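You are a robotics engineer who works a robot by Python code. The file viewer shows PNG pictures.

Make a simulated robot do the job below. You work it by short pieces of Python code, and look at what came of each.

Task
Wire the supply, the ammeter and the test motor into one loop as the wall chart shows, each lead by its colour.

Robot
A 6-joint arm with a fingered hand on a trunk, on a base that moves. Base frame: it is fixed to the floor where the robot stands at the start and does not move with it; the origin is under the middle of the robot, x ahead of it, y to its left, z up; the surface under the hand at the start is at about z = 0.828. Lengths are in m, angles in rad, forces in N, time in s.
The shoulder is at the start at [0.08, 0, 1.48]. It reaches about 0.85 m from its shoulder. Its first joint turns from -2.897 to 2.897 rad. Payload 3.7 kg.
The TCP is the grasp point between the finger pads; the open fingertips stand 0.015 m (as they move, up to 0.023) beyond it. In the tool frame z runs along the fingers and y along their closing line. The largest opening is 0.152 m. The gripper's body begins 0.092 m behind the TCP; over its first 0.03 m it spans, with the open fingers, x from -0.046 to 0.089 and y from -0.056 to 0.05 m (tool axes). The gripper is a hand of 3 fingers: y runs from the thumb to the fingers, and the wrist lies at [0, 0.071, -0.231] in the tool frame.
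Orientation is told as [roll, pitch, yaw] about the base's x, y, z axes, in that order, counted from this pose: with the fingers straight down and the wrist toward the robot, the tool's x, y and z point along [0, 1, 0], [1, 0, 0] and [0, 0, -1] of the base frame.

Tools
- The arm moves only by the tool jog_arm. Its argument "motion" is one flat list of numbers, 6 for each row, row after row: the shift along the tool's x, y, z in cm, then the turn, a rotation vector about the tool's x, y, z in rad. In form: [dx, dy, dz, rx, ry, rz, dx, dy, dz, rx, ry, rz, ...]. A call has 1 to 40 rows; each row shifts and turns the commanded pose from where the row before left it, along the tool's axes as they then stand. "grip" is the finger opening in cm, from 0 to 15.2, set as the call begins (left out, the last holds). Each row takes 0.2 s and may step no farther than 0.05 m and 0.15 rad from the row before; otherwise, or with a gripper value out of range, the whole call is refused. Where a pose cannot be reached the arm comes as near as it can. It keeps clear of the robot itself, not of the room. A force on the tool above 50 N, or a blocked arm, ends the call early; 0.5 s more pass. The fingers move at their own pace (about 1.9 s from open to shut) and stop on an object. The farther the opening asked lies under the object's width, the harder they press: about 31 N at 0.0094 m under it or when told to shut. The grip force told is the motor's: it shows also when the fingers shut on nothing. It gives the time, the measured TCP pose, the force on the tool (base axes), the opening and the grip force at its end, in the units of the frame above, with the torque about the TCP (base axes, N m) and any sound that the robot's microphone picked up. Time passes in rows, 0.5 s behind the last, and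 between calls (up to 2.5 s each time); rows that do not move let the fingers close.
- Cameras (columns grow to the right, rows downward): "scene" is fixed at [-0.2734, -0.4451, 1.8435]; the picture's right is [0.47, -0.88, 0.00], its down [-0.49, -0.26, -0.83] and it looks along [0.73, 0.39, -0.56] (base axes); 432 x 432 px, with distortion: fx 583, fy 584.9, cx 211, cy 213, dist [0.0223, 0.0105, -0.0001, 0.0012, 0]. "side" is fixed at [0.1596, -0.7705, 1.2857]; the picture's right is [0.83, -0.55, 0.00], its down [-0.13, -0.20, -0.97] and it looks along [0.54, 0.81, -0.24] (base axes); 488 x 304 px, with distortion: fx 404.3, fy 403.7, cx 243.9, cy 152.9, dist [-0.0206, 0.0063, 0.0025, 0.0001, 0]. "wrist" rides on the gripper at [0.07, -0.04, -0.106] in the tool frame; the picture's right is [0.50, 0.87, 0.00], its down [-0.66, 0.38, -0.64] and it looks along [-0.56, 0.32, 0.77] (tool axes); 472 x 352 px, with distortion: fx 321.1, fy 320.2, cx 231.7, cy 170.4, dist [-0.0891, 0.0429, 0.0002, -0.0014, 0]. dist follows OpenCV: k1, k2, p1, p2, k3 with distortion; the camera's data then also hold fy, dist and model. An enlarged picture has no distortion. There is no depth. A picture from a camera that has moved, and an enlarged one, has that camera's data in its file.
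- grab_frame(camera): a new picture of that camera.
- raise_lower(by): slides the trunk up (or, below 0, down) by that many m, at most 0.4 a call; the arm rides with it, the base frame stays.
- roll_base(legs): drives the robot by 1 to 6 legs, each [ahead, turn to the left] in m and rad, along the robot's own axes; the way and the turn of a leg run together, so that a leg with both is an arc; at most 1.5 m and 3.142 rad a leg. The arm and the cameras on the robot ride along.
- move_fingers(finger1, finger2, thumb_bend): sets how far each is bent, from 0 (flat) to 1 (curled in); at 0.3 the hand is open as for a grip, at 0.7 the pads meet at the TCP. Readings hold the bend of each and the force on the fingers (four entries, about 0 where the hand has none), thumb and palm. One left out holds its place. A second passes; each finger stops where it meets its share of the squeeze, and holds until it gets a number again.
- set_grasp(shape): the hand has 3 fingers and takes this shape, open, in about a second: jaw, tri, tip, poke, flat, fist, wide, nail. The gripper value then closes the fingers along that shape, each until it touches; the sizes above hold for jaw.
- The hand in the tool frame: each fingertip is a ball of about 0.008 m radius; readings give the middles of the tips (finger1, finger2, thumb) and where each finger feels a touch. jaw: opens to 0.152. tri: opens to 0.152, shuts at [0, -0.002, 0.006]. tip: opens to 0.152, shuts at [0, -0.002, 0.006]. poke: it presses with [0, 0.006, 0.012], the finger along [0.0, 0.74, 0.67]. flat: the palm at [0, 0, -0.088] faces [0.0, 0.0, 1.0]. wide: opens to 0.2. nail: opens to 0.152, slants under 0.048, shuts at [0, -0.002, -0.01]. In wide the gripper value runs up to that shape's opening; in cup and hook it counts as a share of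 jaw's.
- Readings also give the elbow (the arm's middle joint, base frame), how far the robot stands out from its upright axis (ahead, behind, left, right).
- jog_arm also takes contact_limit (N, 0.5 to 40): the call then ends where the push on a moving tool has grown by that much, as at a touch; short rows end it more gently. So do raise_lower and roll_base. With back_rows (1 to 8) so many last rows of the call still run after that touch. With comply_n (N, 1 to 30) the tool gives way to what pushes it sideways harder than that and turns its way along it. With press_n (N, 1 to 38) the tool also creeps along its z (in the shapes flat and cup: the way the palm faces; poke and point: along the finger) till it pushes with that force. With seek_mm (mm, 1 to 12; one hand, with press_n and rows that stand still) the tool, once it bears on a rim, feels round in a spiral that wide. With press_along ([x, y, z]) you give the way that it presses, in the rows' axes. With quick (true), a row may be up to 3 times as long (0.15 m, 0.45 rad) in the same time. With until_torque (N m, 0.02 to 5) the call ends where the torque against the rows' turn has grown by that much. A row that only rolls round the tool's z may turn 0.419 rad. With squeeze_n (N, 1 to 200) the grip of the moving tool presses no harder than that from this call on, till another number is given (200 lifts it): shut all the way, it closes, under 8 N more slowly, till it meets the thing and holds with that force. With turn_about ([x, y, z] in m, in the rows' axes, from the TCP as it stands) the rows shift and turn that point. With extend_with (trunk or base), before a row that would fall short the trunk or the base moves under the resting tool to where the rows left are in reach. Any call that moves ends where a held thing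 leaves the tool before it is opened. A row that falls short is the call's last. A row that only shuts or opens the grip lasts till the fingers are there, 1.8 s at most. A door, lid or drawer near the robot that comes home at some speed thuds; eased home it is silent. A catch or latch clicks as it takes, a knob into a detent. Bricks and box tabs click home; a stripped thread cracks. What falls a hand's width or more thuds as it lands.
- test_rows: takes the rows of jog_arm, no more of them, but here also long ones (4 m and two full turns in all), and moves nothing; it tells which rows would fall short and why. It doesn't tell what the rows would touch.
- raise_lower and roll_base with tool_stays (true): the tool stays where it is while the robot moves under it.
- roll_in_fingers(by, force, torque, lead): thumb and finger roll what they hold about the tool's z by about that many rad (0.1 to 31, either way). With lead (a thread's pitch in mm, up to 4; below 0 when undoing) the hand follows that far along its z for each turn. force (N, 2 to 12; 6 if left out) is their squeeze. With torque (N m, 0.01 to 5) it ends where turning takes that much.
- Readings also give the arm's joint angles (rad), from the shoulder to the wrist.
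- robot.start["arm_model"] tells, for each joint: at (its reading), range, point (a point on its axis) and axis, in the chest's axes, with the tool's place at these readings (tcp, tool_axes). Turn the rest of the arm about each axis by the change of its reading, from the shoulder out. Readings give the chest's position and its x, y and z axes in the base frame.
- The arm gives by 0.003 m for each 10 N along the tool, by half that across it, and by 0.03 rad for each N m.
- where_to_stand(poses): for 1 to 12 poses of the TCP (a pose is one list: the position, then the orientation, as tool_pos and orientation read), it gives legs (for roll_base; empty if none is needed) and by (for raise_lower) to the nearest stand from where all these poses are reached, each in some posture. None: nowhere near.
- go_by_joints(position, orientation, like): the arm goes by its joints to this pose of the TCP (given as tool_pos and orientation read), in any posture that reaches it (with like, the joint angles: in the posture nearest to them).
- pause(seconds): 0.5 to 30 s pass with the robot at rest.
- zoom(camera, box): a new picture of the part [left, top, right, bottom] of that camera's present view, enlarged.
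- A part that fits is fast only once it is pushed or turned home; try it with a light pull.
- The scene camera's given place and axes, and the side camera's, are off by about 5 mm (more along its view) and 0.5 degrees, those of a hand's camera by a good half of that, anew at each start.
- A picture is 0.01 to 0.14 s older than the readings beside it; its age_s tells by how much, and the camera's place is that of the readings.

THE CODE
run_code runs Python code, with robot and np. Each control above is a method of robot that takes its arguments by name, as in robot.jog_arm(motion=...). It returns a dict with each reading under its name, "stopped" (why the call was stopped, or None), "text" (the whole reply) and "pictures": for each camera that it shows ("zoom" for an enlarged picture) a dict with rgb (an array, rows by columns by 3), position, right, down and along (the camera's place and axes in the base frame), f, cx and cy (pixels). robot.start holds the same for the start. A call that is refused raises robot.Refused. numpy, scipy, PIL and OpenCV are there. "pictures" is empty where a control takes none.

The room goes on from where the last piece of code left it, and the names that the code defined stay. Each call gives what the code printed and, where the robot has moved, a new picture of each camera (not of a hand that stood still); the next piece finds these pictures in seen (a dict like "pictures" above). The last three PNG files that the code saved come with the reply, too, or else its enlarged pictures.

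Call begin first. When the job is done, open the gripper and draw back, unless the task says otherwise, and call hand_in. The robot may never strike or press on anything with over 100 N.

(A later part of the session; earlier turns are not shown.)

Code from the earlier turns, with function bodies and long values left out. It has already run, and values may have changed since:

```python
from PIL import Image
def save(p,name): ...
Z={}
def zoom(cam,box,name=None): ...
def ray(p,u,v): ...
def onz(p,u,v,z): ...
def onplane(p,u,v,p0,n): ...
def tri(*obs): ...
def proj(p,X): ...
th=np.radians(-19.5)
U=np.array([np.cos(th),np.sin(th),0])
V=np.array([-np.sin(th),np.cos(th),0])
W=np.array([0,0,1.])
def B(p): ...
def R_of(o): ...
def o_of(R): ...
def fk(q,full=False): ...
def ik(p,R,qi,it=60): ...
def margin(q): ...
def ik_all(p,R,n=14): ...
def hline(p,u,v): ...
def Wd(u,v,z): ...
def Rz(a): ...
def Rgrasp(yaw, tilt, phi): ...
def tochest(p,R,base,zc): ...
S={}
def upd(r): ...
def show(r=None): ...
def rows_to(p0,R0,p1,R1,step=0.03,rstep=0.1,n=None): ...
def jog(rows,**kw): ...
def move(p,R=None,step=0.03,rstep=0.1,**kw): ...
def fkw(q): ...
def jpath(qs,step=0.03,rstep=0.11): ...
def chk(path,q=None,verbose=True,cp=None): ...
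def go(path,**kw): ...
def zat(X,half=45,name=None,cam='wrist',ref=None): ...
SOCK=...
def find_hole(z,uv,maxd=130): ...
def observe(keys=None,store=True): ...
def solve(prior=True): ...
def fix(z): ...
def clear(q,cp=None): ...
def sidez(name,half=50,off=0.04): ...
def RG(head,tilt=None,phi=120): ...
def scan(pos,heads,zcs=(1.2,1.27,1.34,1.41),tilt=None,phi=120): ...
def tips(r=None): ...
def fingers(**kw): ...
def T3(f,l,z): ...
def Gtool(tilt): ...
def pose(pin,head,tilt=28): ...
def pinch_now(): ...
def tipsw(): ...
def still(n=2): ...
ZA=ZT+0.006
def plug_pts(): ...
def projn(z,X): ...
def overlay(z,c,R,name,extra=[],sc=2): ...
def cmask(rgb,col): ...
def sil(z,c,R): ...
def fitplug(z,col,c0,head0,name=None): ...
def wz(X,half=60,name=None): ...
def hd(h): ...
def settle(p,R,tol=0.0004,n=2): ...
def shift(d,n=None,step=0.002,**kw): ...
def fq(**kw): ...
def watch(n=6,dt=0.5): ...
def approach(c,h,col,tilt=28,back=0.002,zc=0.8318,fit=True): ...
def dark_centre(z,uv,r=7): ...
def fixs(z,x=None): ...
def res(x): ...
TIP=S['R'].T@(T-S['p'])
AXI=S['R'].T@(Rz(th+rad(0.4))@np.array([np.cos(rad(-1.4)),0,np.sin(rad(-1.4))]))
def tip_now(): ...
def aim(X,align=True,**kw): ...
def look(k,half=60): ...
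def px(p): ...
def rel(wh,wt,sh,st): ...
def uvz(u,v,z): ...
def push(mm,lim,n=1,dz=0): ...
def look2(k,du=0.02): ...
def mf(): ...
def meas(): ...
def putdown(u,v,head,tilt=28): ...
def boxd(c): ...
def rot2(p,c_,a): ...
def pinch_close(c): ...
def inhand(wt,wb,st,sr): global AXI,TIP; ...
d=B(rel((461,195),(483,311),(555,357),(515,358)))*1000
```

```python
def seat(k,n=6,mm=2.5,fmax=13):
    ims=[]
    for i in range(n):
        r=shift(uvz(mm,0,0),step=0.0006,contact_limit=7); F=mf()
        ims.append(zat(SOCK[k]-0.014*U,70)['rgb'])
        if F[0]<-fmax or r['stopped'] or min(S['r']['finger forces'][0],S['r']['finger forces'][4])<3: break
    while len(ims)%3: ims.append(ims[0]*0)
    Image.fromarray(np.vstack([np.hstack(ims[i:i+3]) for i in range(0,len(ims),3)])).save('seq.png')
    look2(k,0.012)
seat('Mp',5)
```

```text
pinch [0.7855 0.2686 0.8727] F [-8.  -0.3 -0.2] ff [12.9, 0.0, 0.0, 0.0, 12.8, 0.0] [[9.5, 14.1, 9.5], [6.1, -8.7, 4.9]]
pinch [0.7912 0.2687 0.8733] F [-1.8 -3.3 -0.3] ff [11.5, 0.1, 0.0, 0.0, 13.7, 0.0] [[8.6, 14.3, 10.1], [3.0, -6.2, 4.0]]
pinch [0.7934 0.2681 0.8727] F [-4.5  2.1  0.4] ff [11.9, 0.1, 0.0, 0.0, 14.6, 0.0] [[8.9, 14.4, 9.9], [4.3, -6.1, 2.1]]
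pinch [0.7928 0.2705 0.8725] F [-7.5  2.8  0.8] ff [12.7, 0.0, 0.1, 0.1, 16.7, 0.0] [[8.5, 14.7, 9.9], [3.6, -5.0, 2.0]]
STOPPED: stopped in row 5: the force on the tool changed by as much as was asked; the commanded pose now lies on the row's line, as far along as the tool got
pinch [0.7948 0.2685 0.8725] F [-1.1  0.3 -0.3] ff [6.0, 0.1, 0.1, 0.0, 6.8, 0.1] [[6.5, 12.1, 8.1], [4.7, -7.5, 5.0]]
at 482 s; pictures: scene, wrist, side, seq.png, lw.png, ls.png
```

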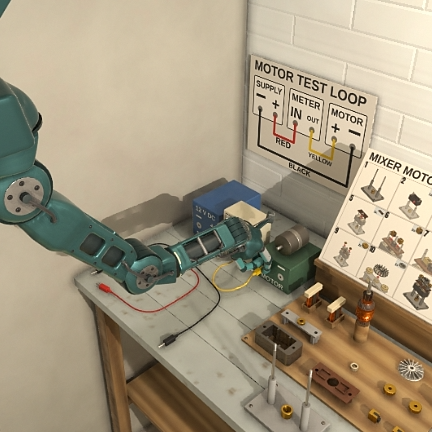

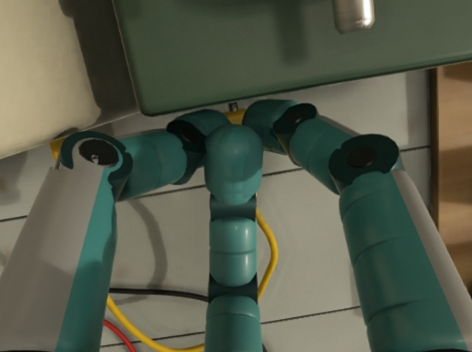

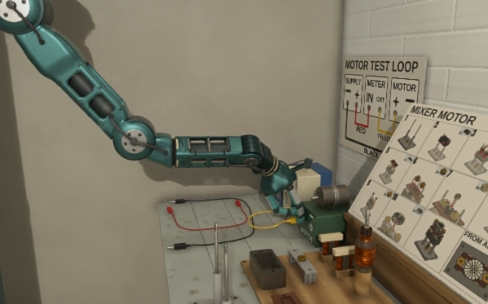

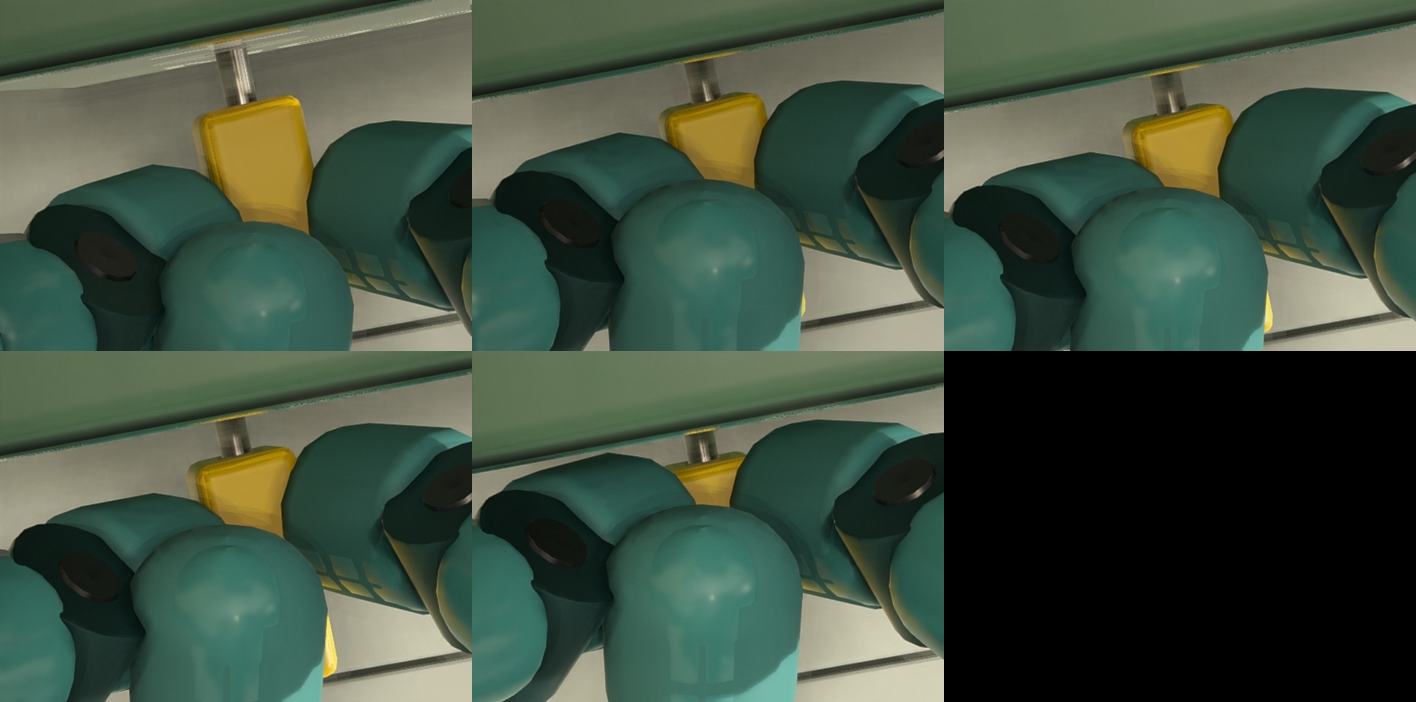

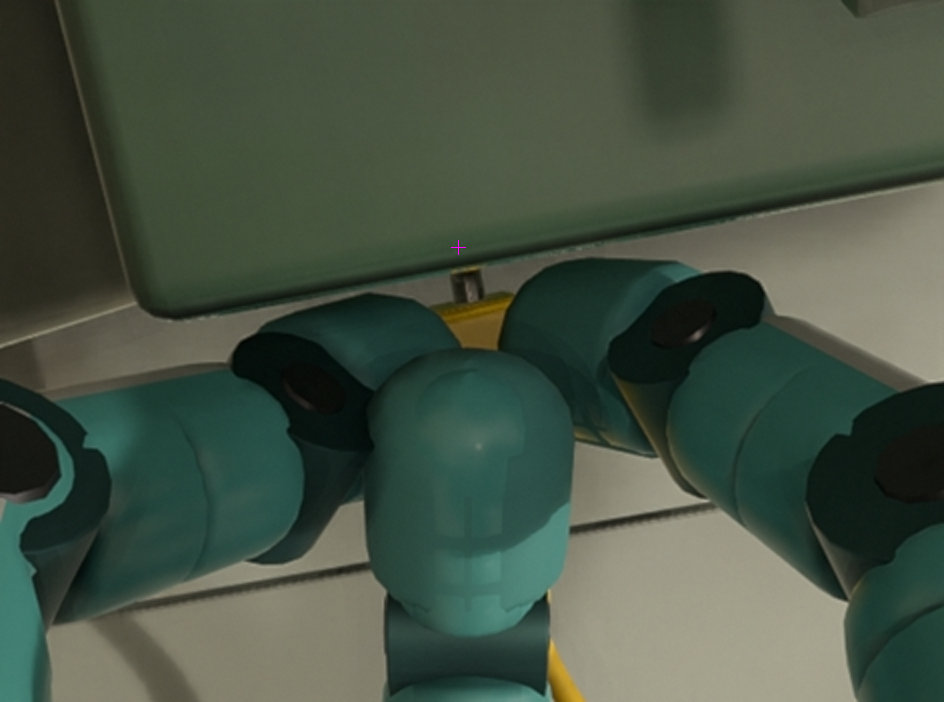

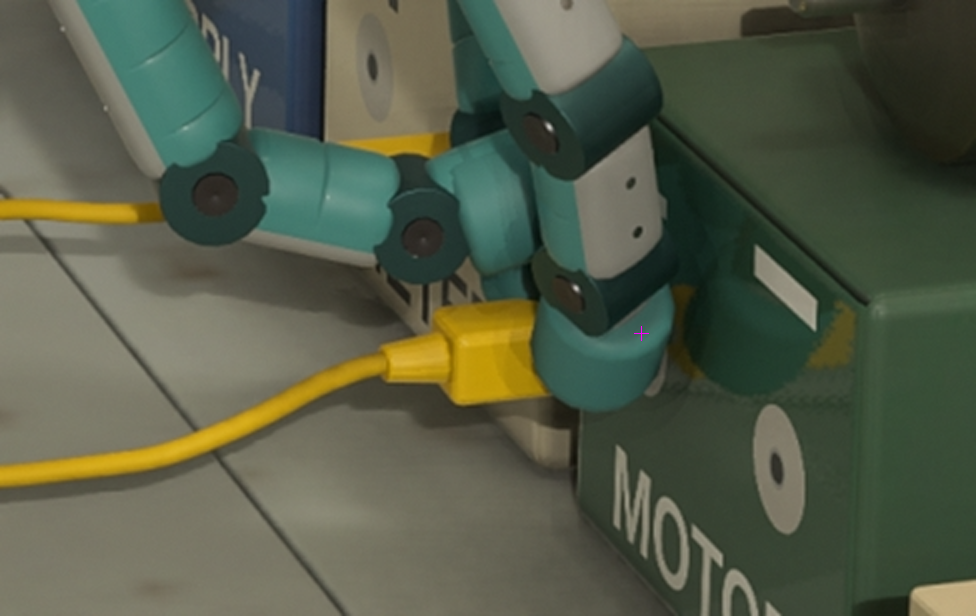

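```python
def regrip(k,exposed):
    fingers(finger1=0.645); fingers(thumb_bend=0.655)
    for i in range(3):
        if max(S['r']['finger forces'])<0.5: break
        watch(1)
    r=shift(uvz(-7,0,0),step=0.001)
    fingers(finger1=0.63,thumb_bend=0.63)
    g=SOCK[k]-(exposed+0.030+0.0075)*U+[0,0,0.0012]
    for i in range(3):
        r=move(*pose(g,0),step=0.002,rstep=0.02,contact_limit=3)
        if not r['stopped']: break
    print(B(pinch_now()),B(g))
    fingers(finger1=0.665,thumb_bend=0.665)
    look2(k,0.03)
regrip('Mp',0.0055)
```

```text
{'finger1': 0.645} bend [0.63, 0.84, 0.69] tips(f,l,z) [[9.8, 17.2, 10.1], [12.5, 0.7, -15.8], [5.1, -9.3, 5.9]] ff [2.4, 0.1, 0.0, 0.1, 3.9, 0.0] gf 3.1
{'thumb_bend': 0.655} bend [0.63, 0.84, 0.64] tips(f,l,z) [[9.4, 15.9, 8.6], [12.5, 0.7, -15.8], [10.5, -18.9, 8.2]] ff [0.0, 0.0, 0.0, 0.1, 6.5, 0.0] gf 3.0
485.1 [0.63, 0.84, 0.66] [[9.4, 15.9, 8.6], [12.5, 0.7, -15.8], [11.0, -18.0, 9.4]] [0.3, 0.0, 0.0, 0.0, 5.9, 0.0] 2.3 [-5.77, 2.7, 1.51]
485.6 [0.64, 0.84, 0.66] [[8.8, 15.9, 9.3], [12.5, 0.7, -15.8], [11.0, -18.0, 9.4]] [1.0, 0.0, 0.0, 0.0, 6.5, 0.0] 3.6 [-5.66, 2.56, 1.39]
486.2 [0.65, 0.84, 0.66] [[8.3, 14.0, 7.2], [12.5, 0.7, -15.8], [11.0, -18.0, 9.4]] [1.5, 0.0, 0.0, 0.0, 6.7, 0.1] 3.9 [-5.73, 2.4, 1.32]
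{'finger1': 0.63, 'thumb_bend': 0.63} bend [0.63, 0.84, 0.63] tips(f,l,z) [[10.6, 18.2, 6.8], [12.5, 0.7, -15.8], [11.4, -18.8, 5.9]] ff [0.1, 0.0, 0.0, 0.0, 0.0, 0.0] gf 0.0
[0.7653 0.2677 0.8688] [0.7645 0.2687 0.8676]
{'finger1': 0.665, 'thumb_bend': 0.665} bend [0.66, 0.84, 0.66] tips(f,l,z) [[8.2, 14.1, 6.1], [12.5, 0.7, -15.8], [8.3, -13.3, 6.6]] ff [0.0, 0.0, 0.1, 0.0, 0.1, 0.0] gf 0.1
at 493 s; pictures: scene, wrist, side, lw.png, ls.png
```

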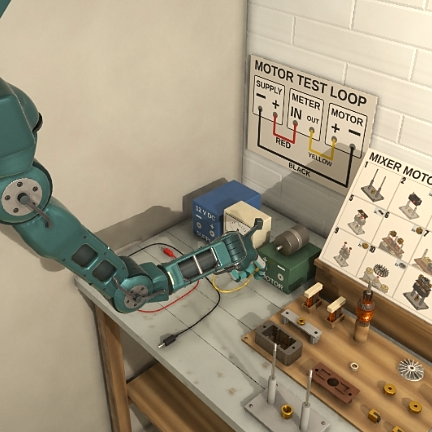

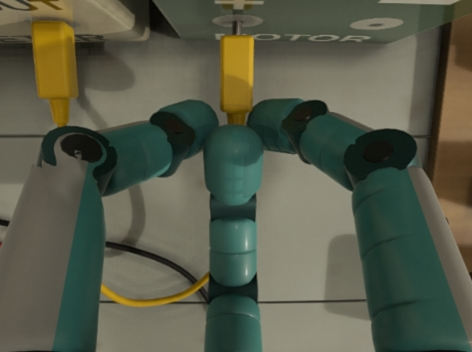

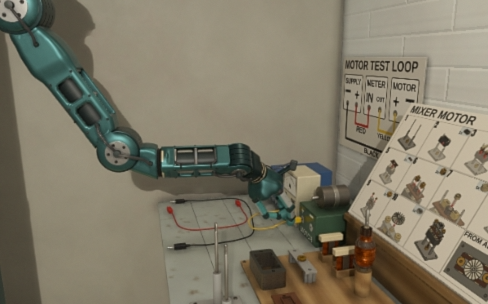

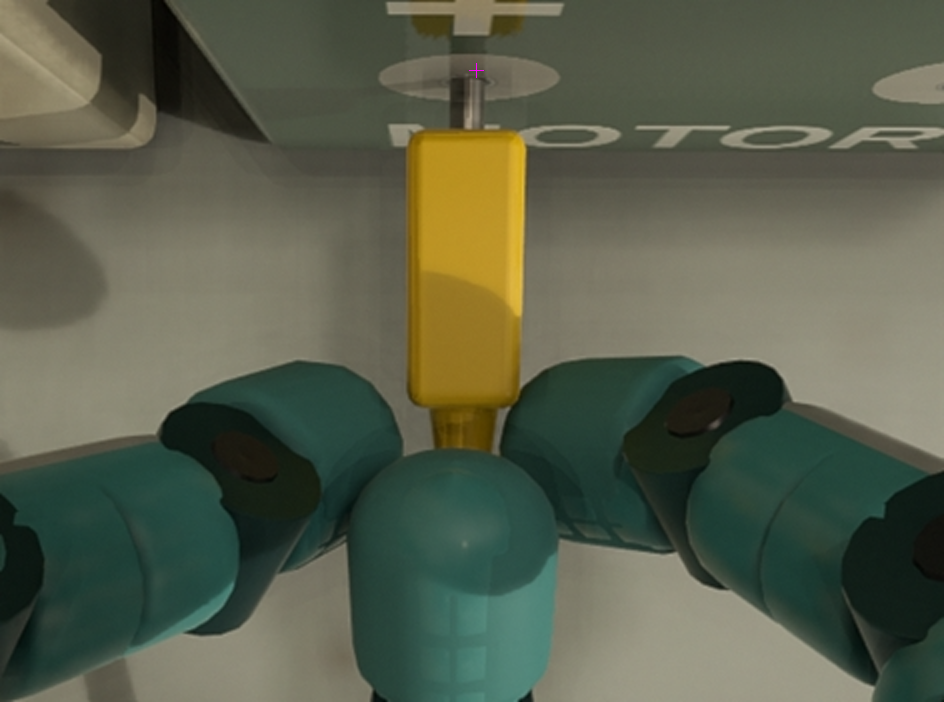

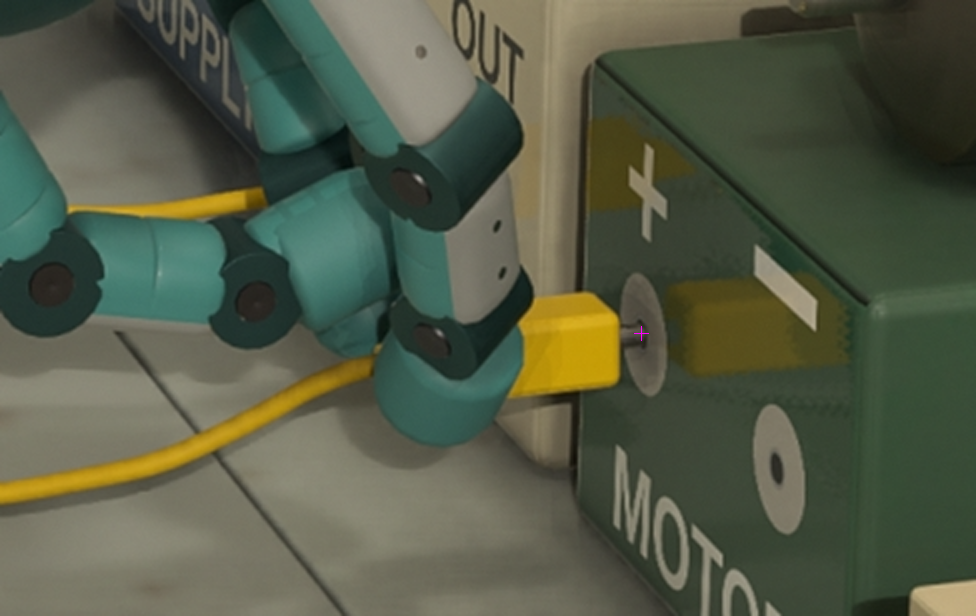

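```python
shift(uvz(0,-1.0,-1.2),step=0.001)
fingers(thumb_bend=0.69); fingers(finger1=0.72); F=mf(); F=mf()
seat('Mp',6,2.2,13)
```

```text
{'thumb_bend': 0.69} bend [0.66, 0.84, 0.69] tips(f,l,z) [[8.2, 14.1, 6.1], [12.5, 0.7, -15.8], [4.4, -8.3, 5.4]] ff [0.0, 0.0, 0.0, 0.0, 0.4, 0.0] gf 0.5
{'finger1': 0.72} bend [0.7, 0.84, 0.68] tips(f,l,z) [[5.0, 7.8, 6.2], [12.5, 0.7, -15.8], [5.3, -10.7, 6.4]] ff [10.1, 0.0, 0.0, 0.0, 8.6, 0.0] gf 9.3
pinch [0.7657 0.2681 0.8668] F [ 1.3 -1.2  0.7] ff [10.3, 0.1, 0.0, 0.1, 8.6, 0.0] [[5.0, 7.8, 6.2], [6.5, -11.0, 5.7]]
pinch [0.7657 0.2681 0.8667] F [ 1.4 -1.3  1.1] ff [10.2, 0.0, 0.1, 0.0, 8.7, 0.0] [[5.0, 7.8, 6.2], [6.5, -11.0, 5.7]]
pinch [0.766  0.2684 0.8665] F [-1.2 -1.8  1. ] ff [11.8, 0.1, 0.0, 0.0, 9.7, 0.0] [[5.0, 7.8, 6.2], [6.5, -11.0, 5.7]]
pinch [0.7666 0.2665 0.8681] F [-4.3 -1.7  2.7] ff [10.6, 0.0, 0.1, 0.1, 12.5, 0.0] [[3.2, 4.6, 5.2], [5.3, -10.2, 7.6]]
pinch [0.768  0.2691 0.8676] F [-6.4 -1.2  4.5] ff [10.1, 0.1, 0.0, 0.0, 11.3, 0.1] [[5.1, 7.9, 5.3], [4.6, -8.1, 7.9]]
STOPPED: stopped in row 4: the force on the tool changed by as much as was asked; the commanded pose now lies on the row's line, as far along as the tool got
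pinch [0.768  0.2674 0.867 ] F [-4.8 -2.6  4.2] ff [13.0, 0.0, 0.0, 0.0, 13.6, 0.1] [[3.2, 5.7, 6.2], [5.4, -9.5, 5.8]]
at 507 s; pictures: scene, wrist, side, seq.png, lw.png, ls.png
```

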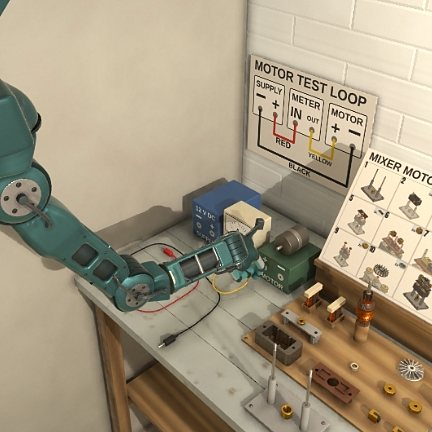

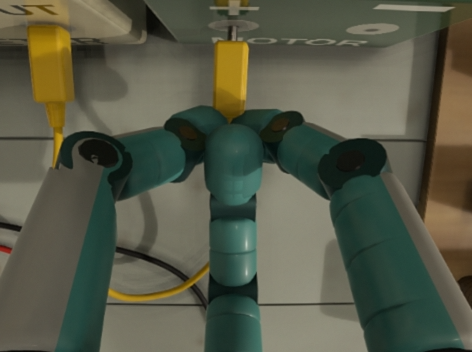

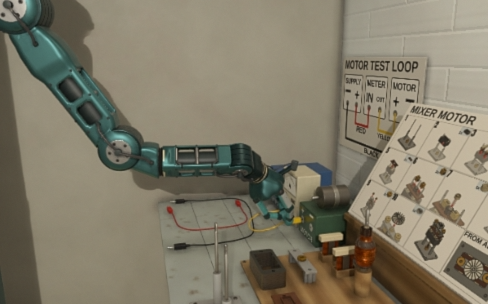

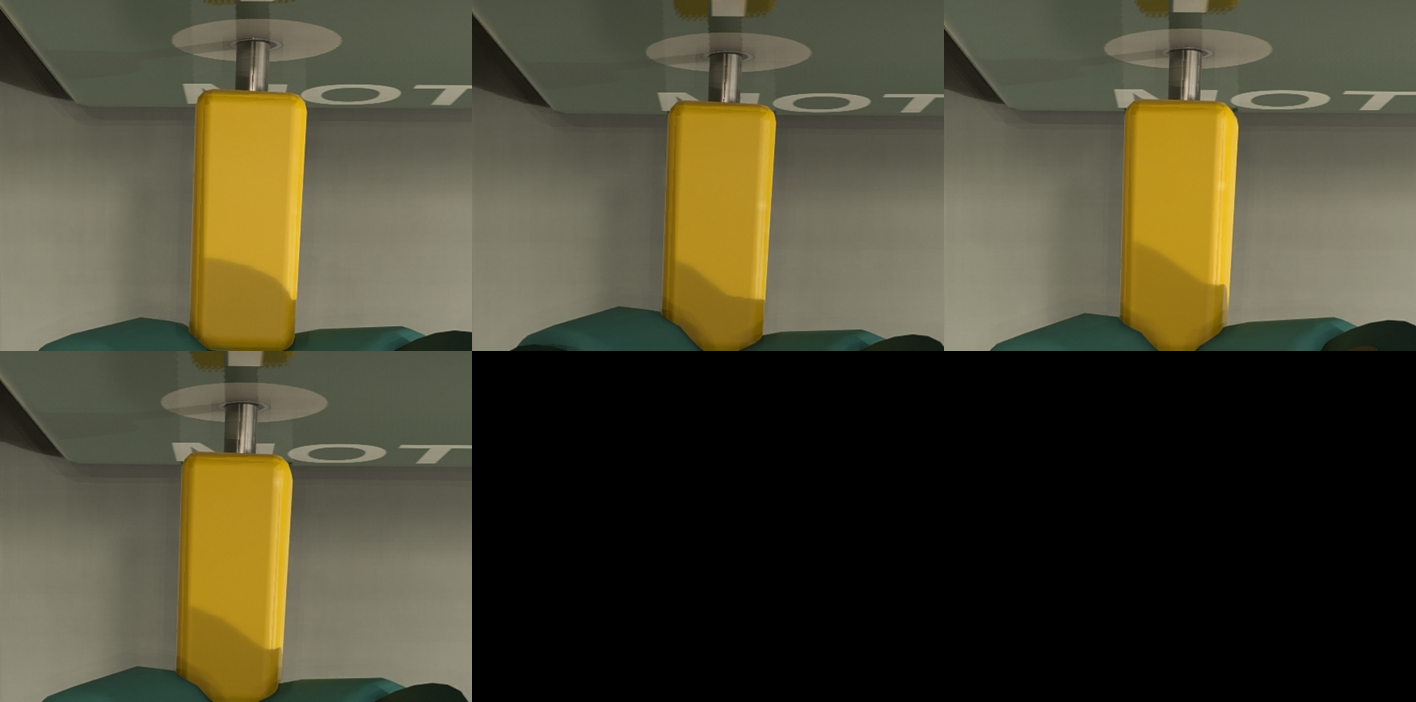

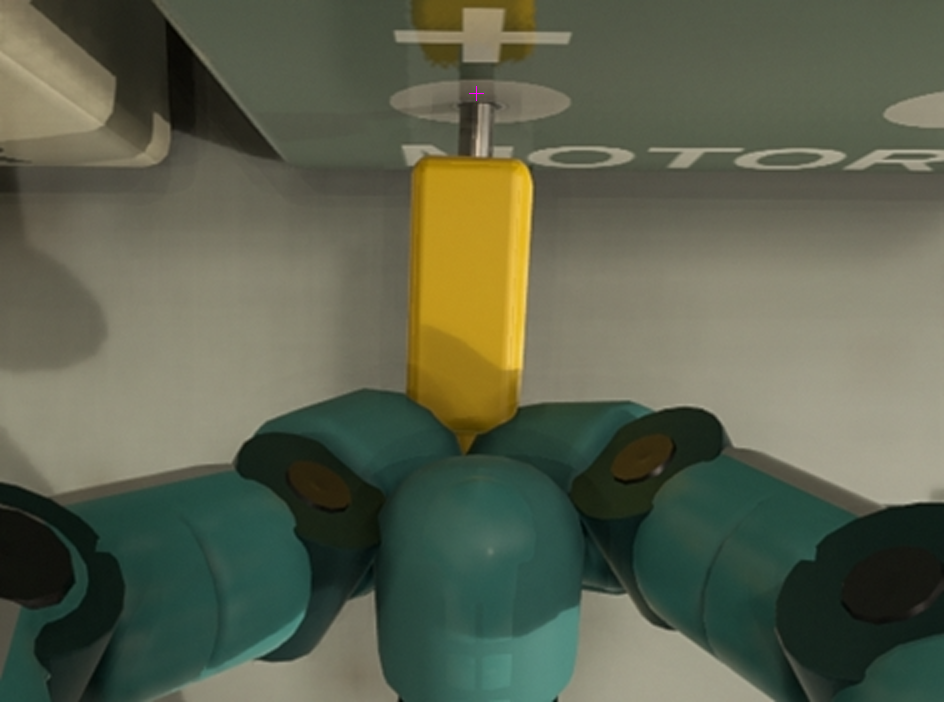

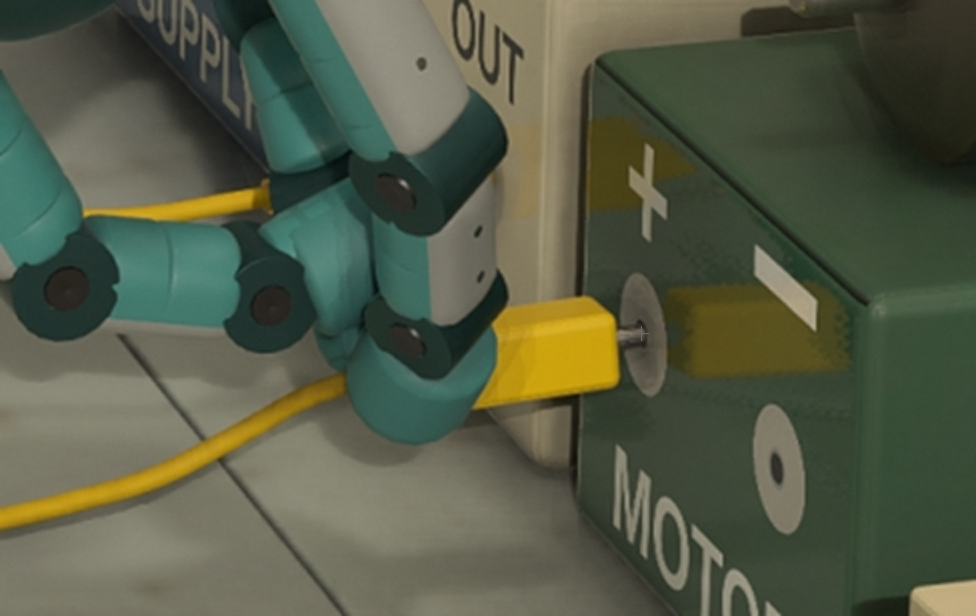

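```python
r=shift(uvz(-5,0,0),step=0.001); mf()
fingers(finger1=0.655); fingers(thumb_bend=0.655); watch(2)
g=SOCK['Mp']-(0.0065+0.030+0.007)*U+[0,0,-0.0022]
r=move(*pose(g,0),step=0.001,rstep=0.02,contact_limit=3); print(B(pinch_now()),B(g))
r=move(*pose(g,0),step=0.001,rstep=0.02,contact_limit=3); print(B(pinch_now()),B(g))
fingers(finger1=0.665,thumb_bend=0.665); print(tipsw())
look2('Mp',0.03)
```

```text
pinch [0.7658 0.2651 0.869 ] F [ 1.9 -1.6  3.3] ff [8.0, 0.0, 0.1, 0.0, 3.3, 0.0] [[1.9, 3.5, 5.7], [4.8, -8.5, 6.5]]
{'finger1': 0.655} bend [0.65, 0.84, 0.65] tips(f,l,z) [[8.3, 15.6, 7.6], [12.5, 0.7, -15.8], [6.5, -11.5, 4.0]] ff [0.1, 0.1, 0.0, 0.1, 0.0, 0.0] gf 0.1
{'thumb_bend': 0.655} bend [0.65, 0.84, 0.65] tips(f,l,z) [[8.1, 15.6, 6.2], [12.5, 0.7, -15.8], [8.6, -15.3, 5.8]] ff [0.0, 0.1, 0.1, 0.1, 0.1, 0.0] gf 0.0
512.2 [0.65, 0.84, 0.65] [[8.1, 15.6, 6.2], [12.5, 0.7, -15.8], [8.6, -15.3, 5.8]] [0.1, 0.0, 0.1, 0.1, 0.0, 0.0] 0.1 [0.28, 0.14, -0.15]
512.8 [0.65, 0.84, 0.65] [[8.1, 15.6, 6.2], [12.5, 0.7, -15.8], [8.6, -15.3, 5.8]] [0.1, 0.1, 0.0, 0.0, 0.1, 0.1] 0.0 [0.13, 0.41, -0.12]
[0.7635 0.2685 0.8645] [0.764  0.2687 0.8642]
[0.7633 0.2689 0.8646] [0.764  0.2687 0.8642]
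{'finger1': 0.665, 'thumb_bend': 0.665} bend [0.66, 0.84, 0.66] tips(f,l,z) [[8.7, 13.9, 5.3], [12.5, 0.7, -15.8], [8.2, -14.3, 5.9]] ff [0.1, 0.0, 0.0, 0.0, 0.0, 0.1] gf 0.1
[[0.7635 0.2546 0.865 ]
 [0.757  0.2678 0.8855]
 [0.7634 0.2829 0.8644]]
at 515 s; pictures: scene, wrist, side, lw.png, ls.png
```

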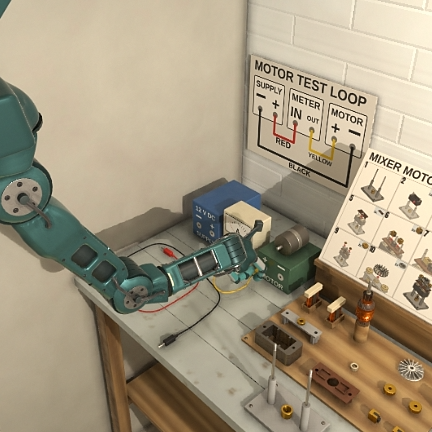

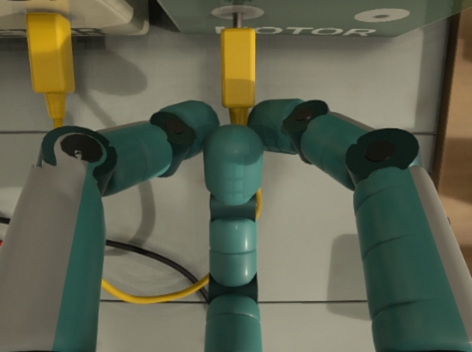

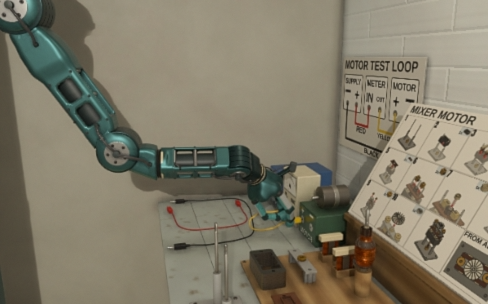

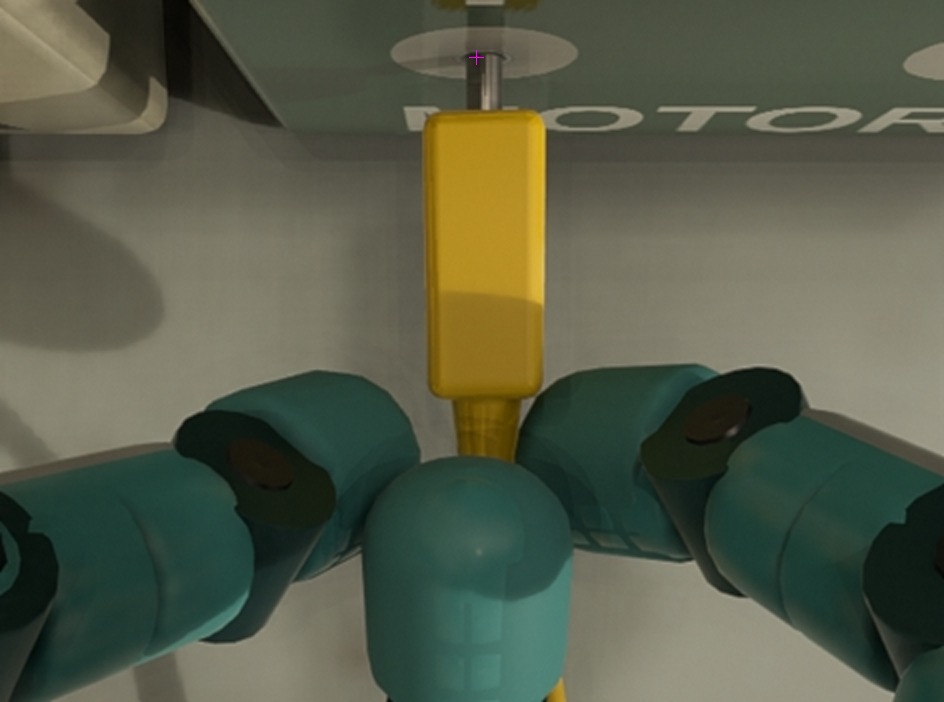

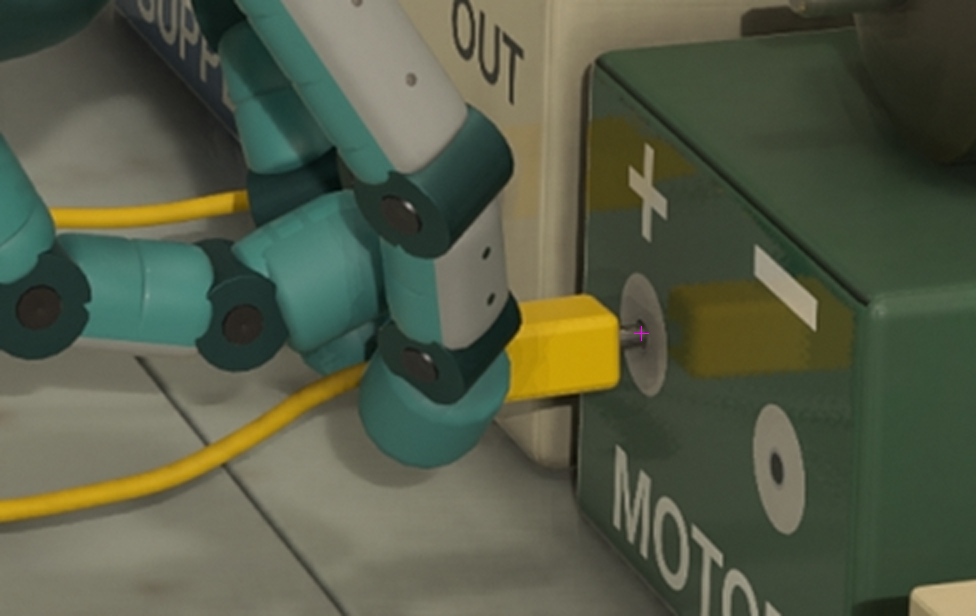

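```python
def seat(k,n=8,mm=2.0,fmax=13):
    ims=[]; F=mf()
    for i in range(n):
        dv,dz=[float(np.clip(0.35*f,-0.8,0.8)) if abs(f)>0.8 else 0 for f in F[1:]]
        r=shift(uvz(mm,dv,dz),step=0.0006,contact_limit=9); F=mf()
        ims.append(zat(SOCK[k]-0.014*U,70)['rgb'])
        if F[0]<-fmax or r['stopped'] or F[2]>4: break
    ims=ims[-6:]
    while len(ims)%3: ims.append(ims[0]*0)
    Image.fromarray(np.vstack([np.hstack(ims[i:i+3]) for i in range(0,len(ims),3)])).save('seq.png')
    look2(k,0.012)
shift(uvz(0,-1.3,0),step=0.001)
fingers(thumb_bend=0.69); fingers(finger1=0.70); mf()
seat('Mp',9,2.2,13)
```

```text
{'thumb_bend': 0.69} bend [0.66, 0.84, 0.69] tips(f,l,z) [[8.7, 13.9, 5.3], [12.5, 0.7, -15.8], [4.6, -8.6, 5.3]] ff [0.0, 0.0, 0.0, 0.1, 0.3, 0.1] gf 0.0
{'finger1': 0.7} bend [0.69, 0.84, 0.69] tips(f,l,z) [[4.9, 7.0, 8.1], [12.5, 0.7, -15.8], [5.7, -9.9, 7.2]] ff [6.0, 0.2, 0.0, 0.1, 5.4, 0.0] gf 6.1
pinch [0.765  0.2672 0.8636] F [-0.  -0.2 -0. ] ff [5.7, 0.1, 0.0, 0.0, 5.0, 0.1] [[4.0, 8.7, 8.3], [5.7, -9.9, 7.2]]
pinch [0.765  0.2672 0.8636] F [ 0.2  0.  -0.1] ff [5.7, 0.0, 0.0, 0.0, 5.1, 0.0] [[4.0, 8.7, 8.3], [5.7, -9.9, 7.2]]
pinch [0.7636 0.2684 0.8645] F [-3.2 -0.3 -0.2] ff [6.8, 0.0, 0.1, 0.0, 5.7, 0.0] [[4.0, 8.7, 8.3], [4.9, -8.6, 7.5]]
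pinch [0.7645 0.268  0.8615] F [-5.2 -0.9  0.3] ff [7.8, 0.0, 0.0, 0.0, 6.4, 0.0] [[4.5, 8.0, 7.3], [5.1, -9.0, 5.9]]
pinch [0.767  0.2677 0.863 ] F [-5.9 -1.  -0.1] ff [6.8, 0.1, 0.0, 0.1, 4.9, 0.0] [[3.1, 7.1, 6.0], [5.3, -9.5, 6.8]]
pinch [0.7686 0.2669 0.86  ] F [-6.7 -0.8 -0.1] ff [9.1, 0.0, 0.0, 0.0, 2.6, 0.1] [[4.4, 6.2, 5.7], [5.2, -7.5, 5.6]]
pinch [0.7698 0.2679 0.8612] F [-11.   -0.9  -0.1] ff [11.4, 0.1, 0.0, 0.0, 4.6, 0.0] [[4.4, 6.2, 5.7], [5.2, -7.5, 5.6]]
pinch [0.7744 0.2674 0.8596] F [-7.7 -0.5 -0.2] ff [2.9, 0.0, 0.1, 0.0, 5.9, 0.1] [[4.4, 6.2, 5.7], [4.4, -7.8, 6.5]]
pinch [0.775  0.2677 0.8603] F [-9.8  0.4 -0.1] ff [3.6, 0.0, 0.0, 0.0, 7.1, 0.1] [[4.6, 8.6, 4.5], [4.5, -7.0, 5.6]]
pinch [0.7749 0.2663 0.8589] F [-11.3  -0.1  -0.2] ff [12.0, 0.0, 0.0, 0.1, 2.6, 0.0] [[2.4, 6.2, 5.0], [3.2, -5.4, 4.2]]
pinch [0.7749 0.2662 0.8589] F [-15.1  -0.3  -0.2] ff [14.3, 0.0, 0.0, 0.0, 4.0, 0.1] [[2.4, 6.2, 5.0], [3.2, -5.4, 4.2]]
at 539 s; pictures: scene, wrist, side, seq.png, lw.png, ls.png
```

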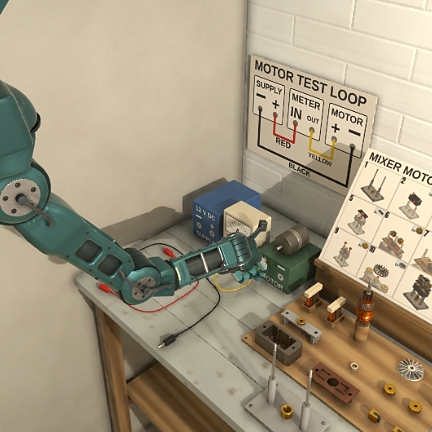

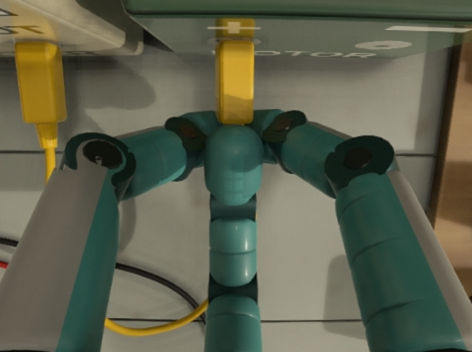

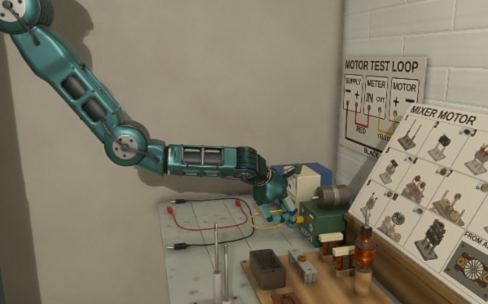

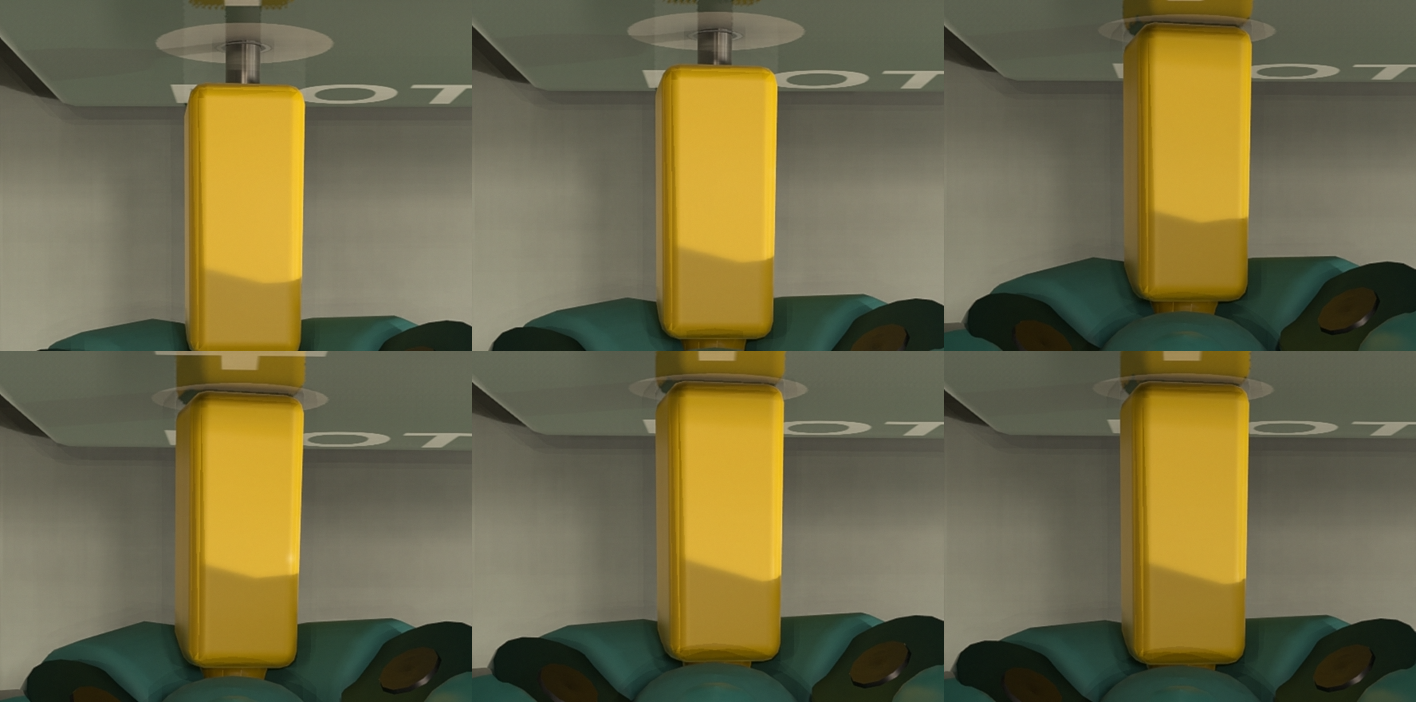

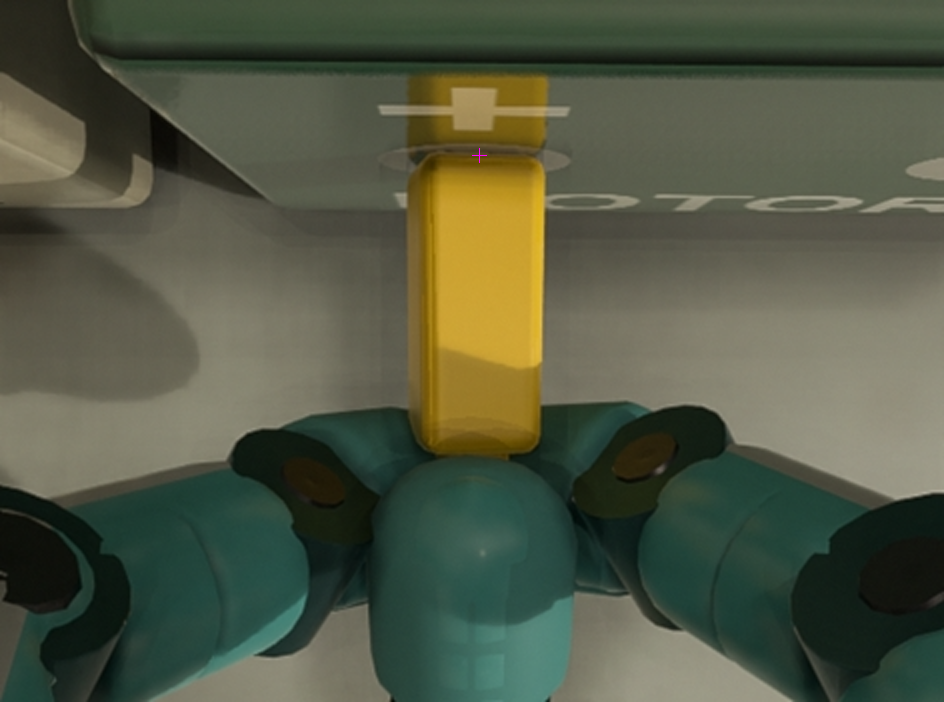

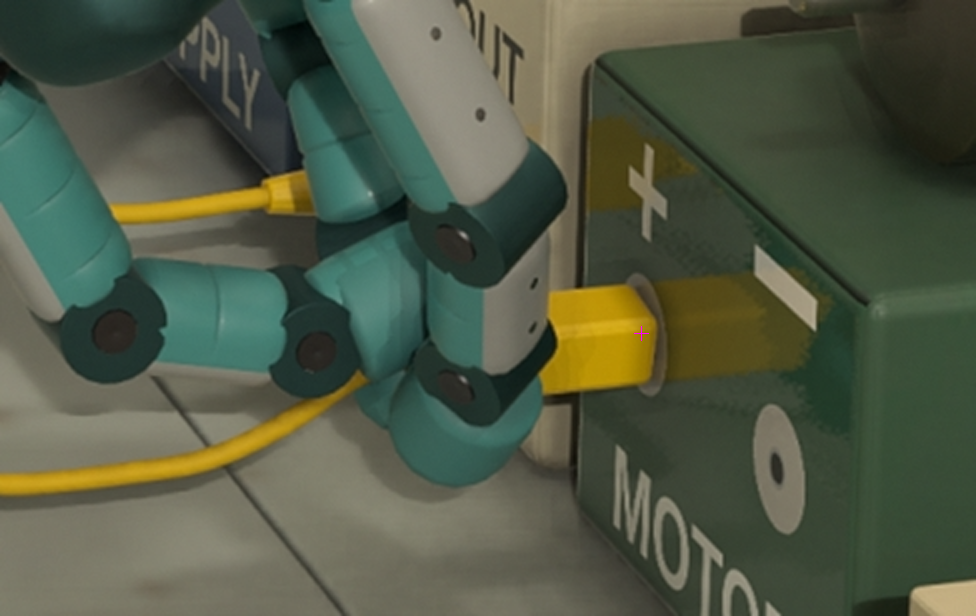

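```python
def release():
    for i in range(8):
        r=shift(uvz(-2.0,0,0),step=0.001); F=mf()
        if F[0]>-2.5: break
    fingers(finger1=0.65,thumb_bend=0.65); r=shift(uvz(-3,0,0),step=0.001)
    fingers(finger1=0.62,thumb_bend=0.62); watch(1)
    z0=S['p'][2]
    for i in range(3):
        r=shift(uvz(-3,0,1000*(z0+0.03-S['p'][2])),step=0.002,contact_limit=3)
        if not r['stopped']: break
    r=shift(uvz(-40,0,35),step=0.008); show()
release()
robot.move_fingers(finger1=0.45,thumb_bend=0.45,finger2=0.45)
go([pose(Wd(0.62,0.42,0.98),0,35)])
zoom('side',[262,180,345,235],'t1')
```

```text
pinch [0.7749 0.2662 0.8589] F [-12.4   0.3  -0.2] ff [12.6, 0.0, 0.1, 0.0, 3.1, 0.0] [[2.4, 6.2, 5.0], [4.1, -5.8, 5.1]]
pinch [0.7746 0.2663 0.8591] F [-9.9  0.5  0.2] ff [11.0, 0.1, 0.0, 0.1, 2.0, 0.0] [[3.6, 7.6, 4.9], [4.4, -6.1, 5.3]]
pinch [0.775  0.2671 0.86  ] F [-6.4 -0.1 -0.3] ff [5.3, 0.0, 0.1, 0.0, 4.0, 0.0] [[4.5, 6.9, 6.0], [4.3, -7.3, 5.8]]
pinch [0.7749 0.2669 0.8602] F [-4.2  0.1 -0.3] ff [3.0, 0.0, 0.1, 0.1, 3.1, 0.1] [[4.5, 6.9, 6.0], [4.7, -7.9, 5.0]]
pinch [0.7741 0.2665 0.8621] F [-2.5 -0.2  0. ] ff [2.1, 0.0, 0.0, 0.0, 3.7, 0.0] [[4.4, 7.4, 6.9], [4.5, -7.8, 6.1]]
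{'finger1': 0.65, 'thumb_bend': 0.65} bend [0.65, 0.84, 0.65] tips(f,l,z) [[9.8, 16.0, 6.6], [12.5, 0.7, -15.8], [9.9, -16.0, 5.8]] ff [0.0, 0.0, 0.0, 0.0, 0.0, 0.1] gf 0.0
{'finger1': 0.62, 'thumb_bend': 0.62} bend [0.62, 0.84, 0.62] tips(f,l,z) [[12.5, 20.3, 7.0], [12.5, 0.7, -15.8], [11.2, -19.8, 5.8]] ff [0.1, 0.1, 0.0, 0.0, 0.0, 0.1] gf 0.1
550.8 [0.62, 0.84, 0.62] [[12.5, 20.3, 7.0], [12.5, 0.7, -15.8], [11.2, -19.8, 5.8]] [0.1, 0.0, 0.0, 0.0, 0.1, 0.0] 0.1 [-0.16, 0.66, 0.14]
uvz [0.7185 0.268  0.929 ] o [0.428, 0.238, -2.382] F [0.1, -0.2, 1.0] mean None grip 0.0259 0.0 q [0.126, 0.316, 0.0, 1.548, 0.757, -1.169, 1.763]
ok margin 0.49 wall 0.114 cam-box top 0.160 palm sing 1.03 q [-0.37  0.02  0.    2.08  0.31 -1.03  2.26]
uvz [0.6088 0.4191 0.9821] o [0.547, 0.288, -2.356] F [0.4, 0.2, -0.5] mean None grip 0.0815 0.0 q [-0.368, 0.021, 0.0, 2.079, 0.309, -1.028, 2.257]
at 559 s; pictures: scene, wrist, side, t1.png
```

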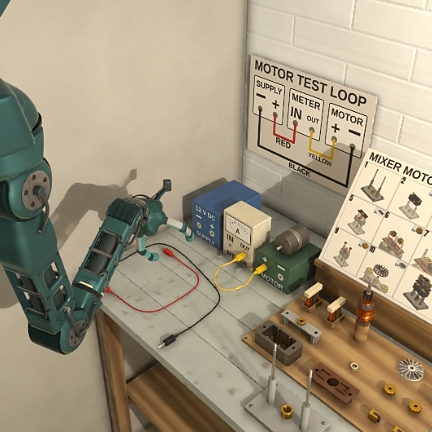

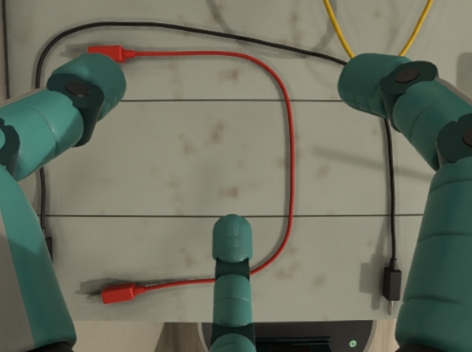

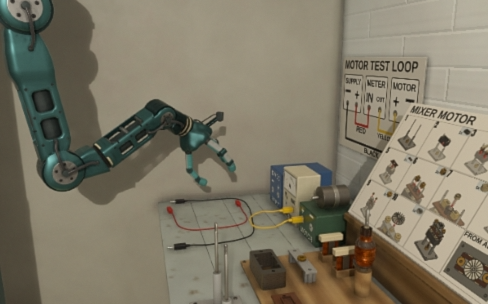

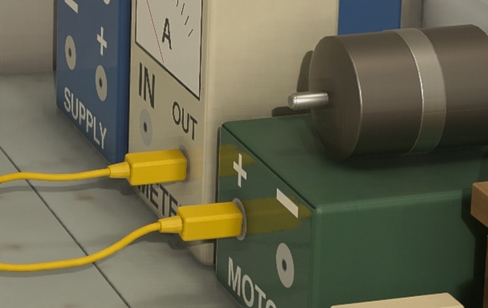

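```python
go([pose(Wd(0.64,0.49,0.94),0,35)])
v=fix(robot.grab_frame(camera='wrist')['pictures']['wrist'])
cr2,hr2=fitplug(wz(Wd(0.69,0.53,ZA),80),'r',Wd(0.69,0.53,ZA),85,'fit')
```

```text
ok margin 0.55 wall 0.074 palm top 0.158 palm sing 0.81 q [-0.54  0.13  0.    1.79  0.15 -0.81  2.39]
uvz [0.6301 0.4906 0.9392] o [0.546, 0.296, -2.346] F [-0.3, 0.7, 0.4] mean None grip 0.0815 0.0 q [-0.541, 0.12, 0.0, 1.784, 0.166, -0.798, 2.382]
plug [0.6898 0.5288 0.828 ] head 90.6 cover 0.95
at 561 s; pictures: scene, wrist, side, fit.png
```

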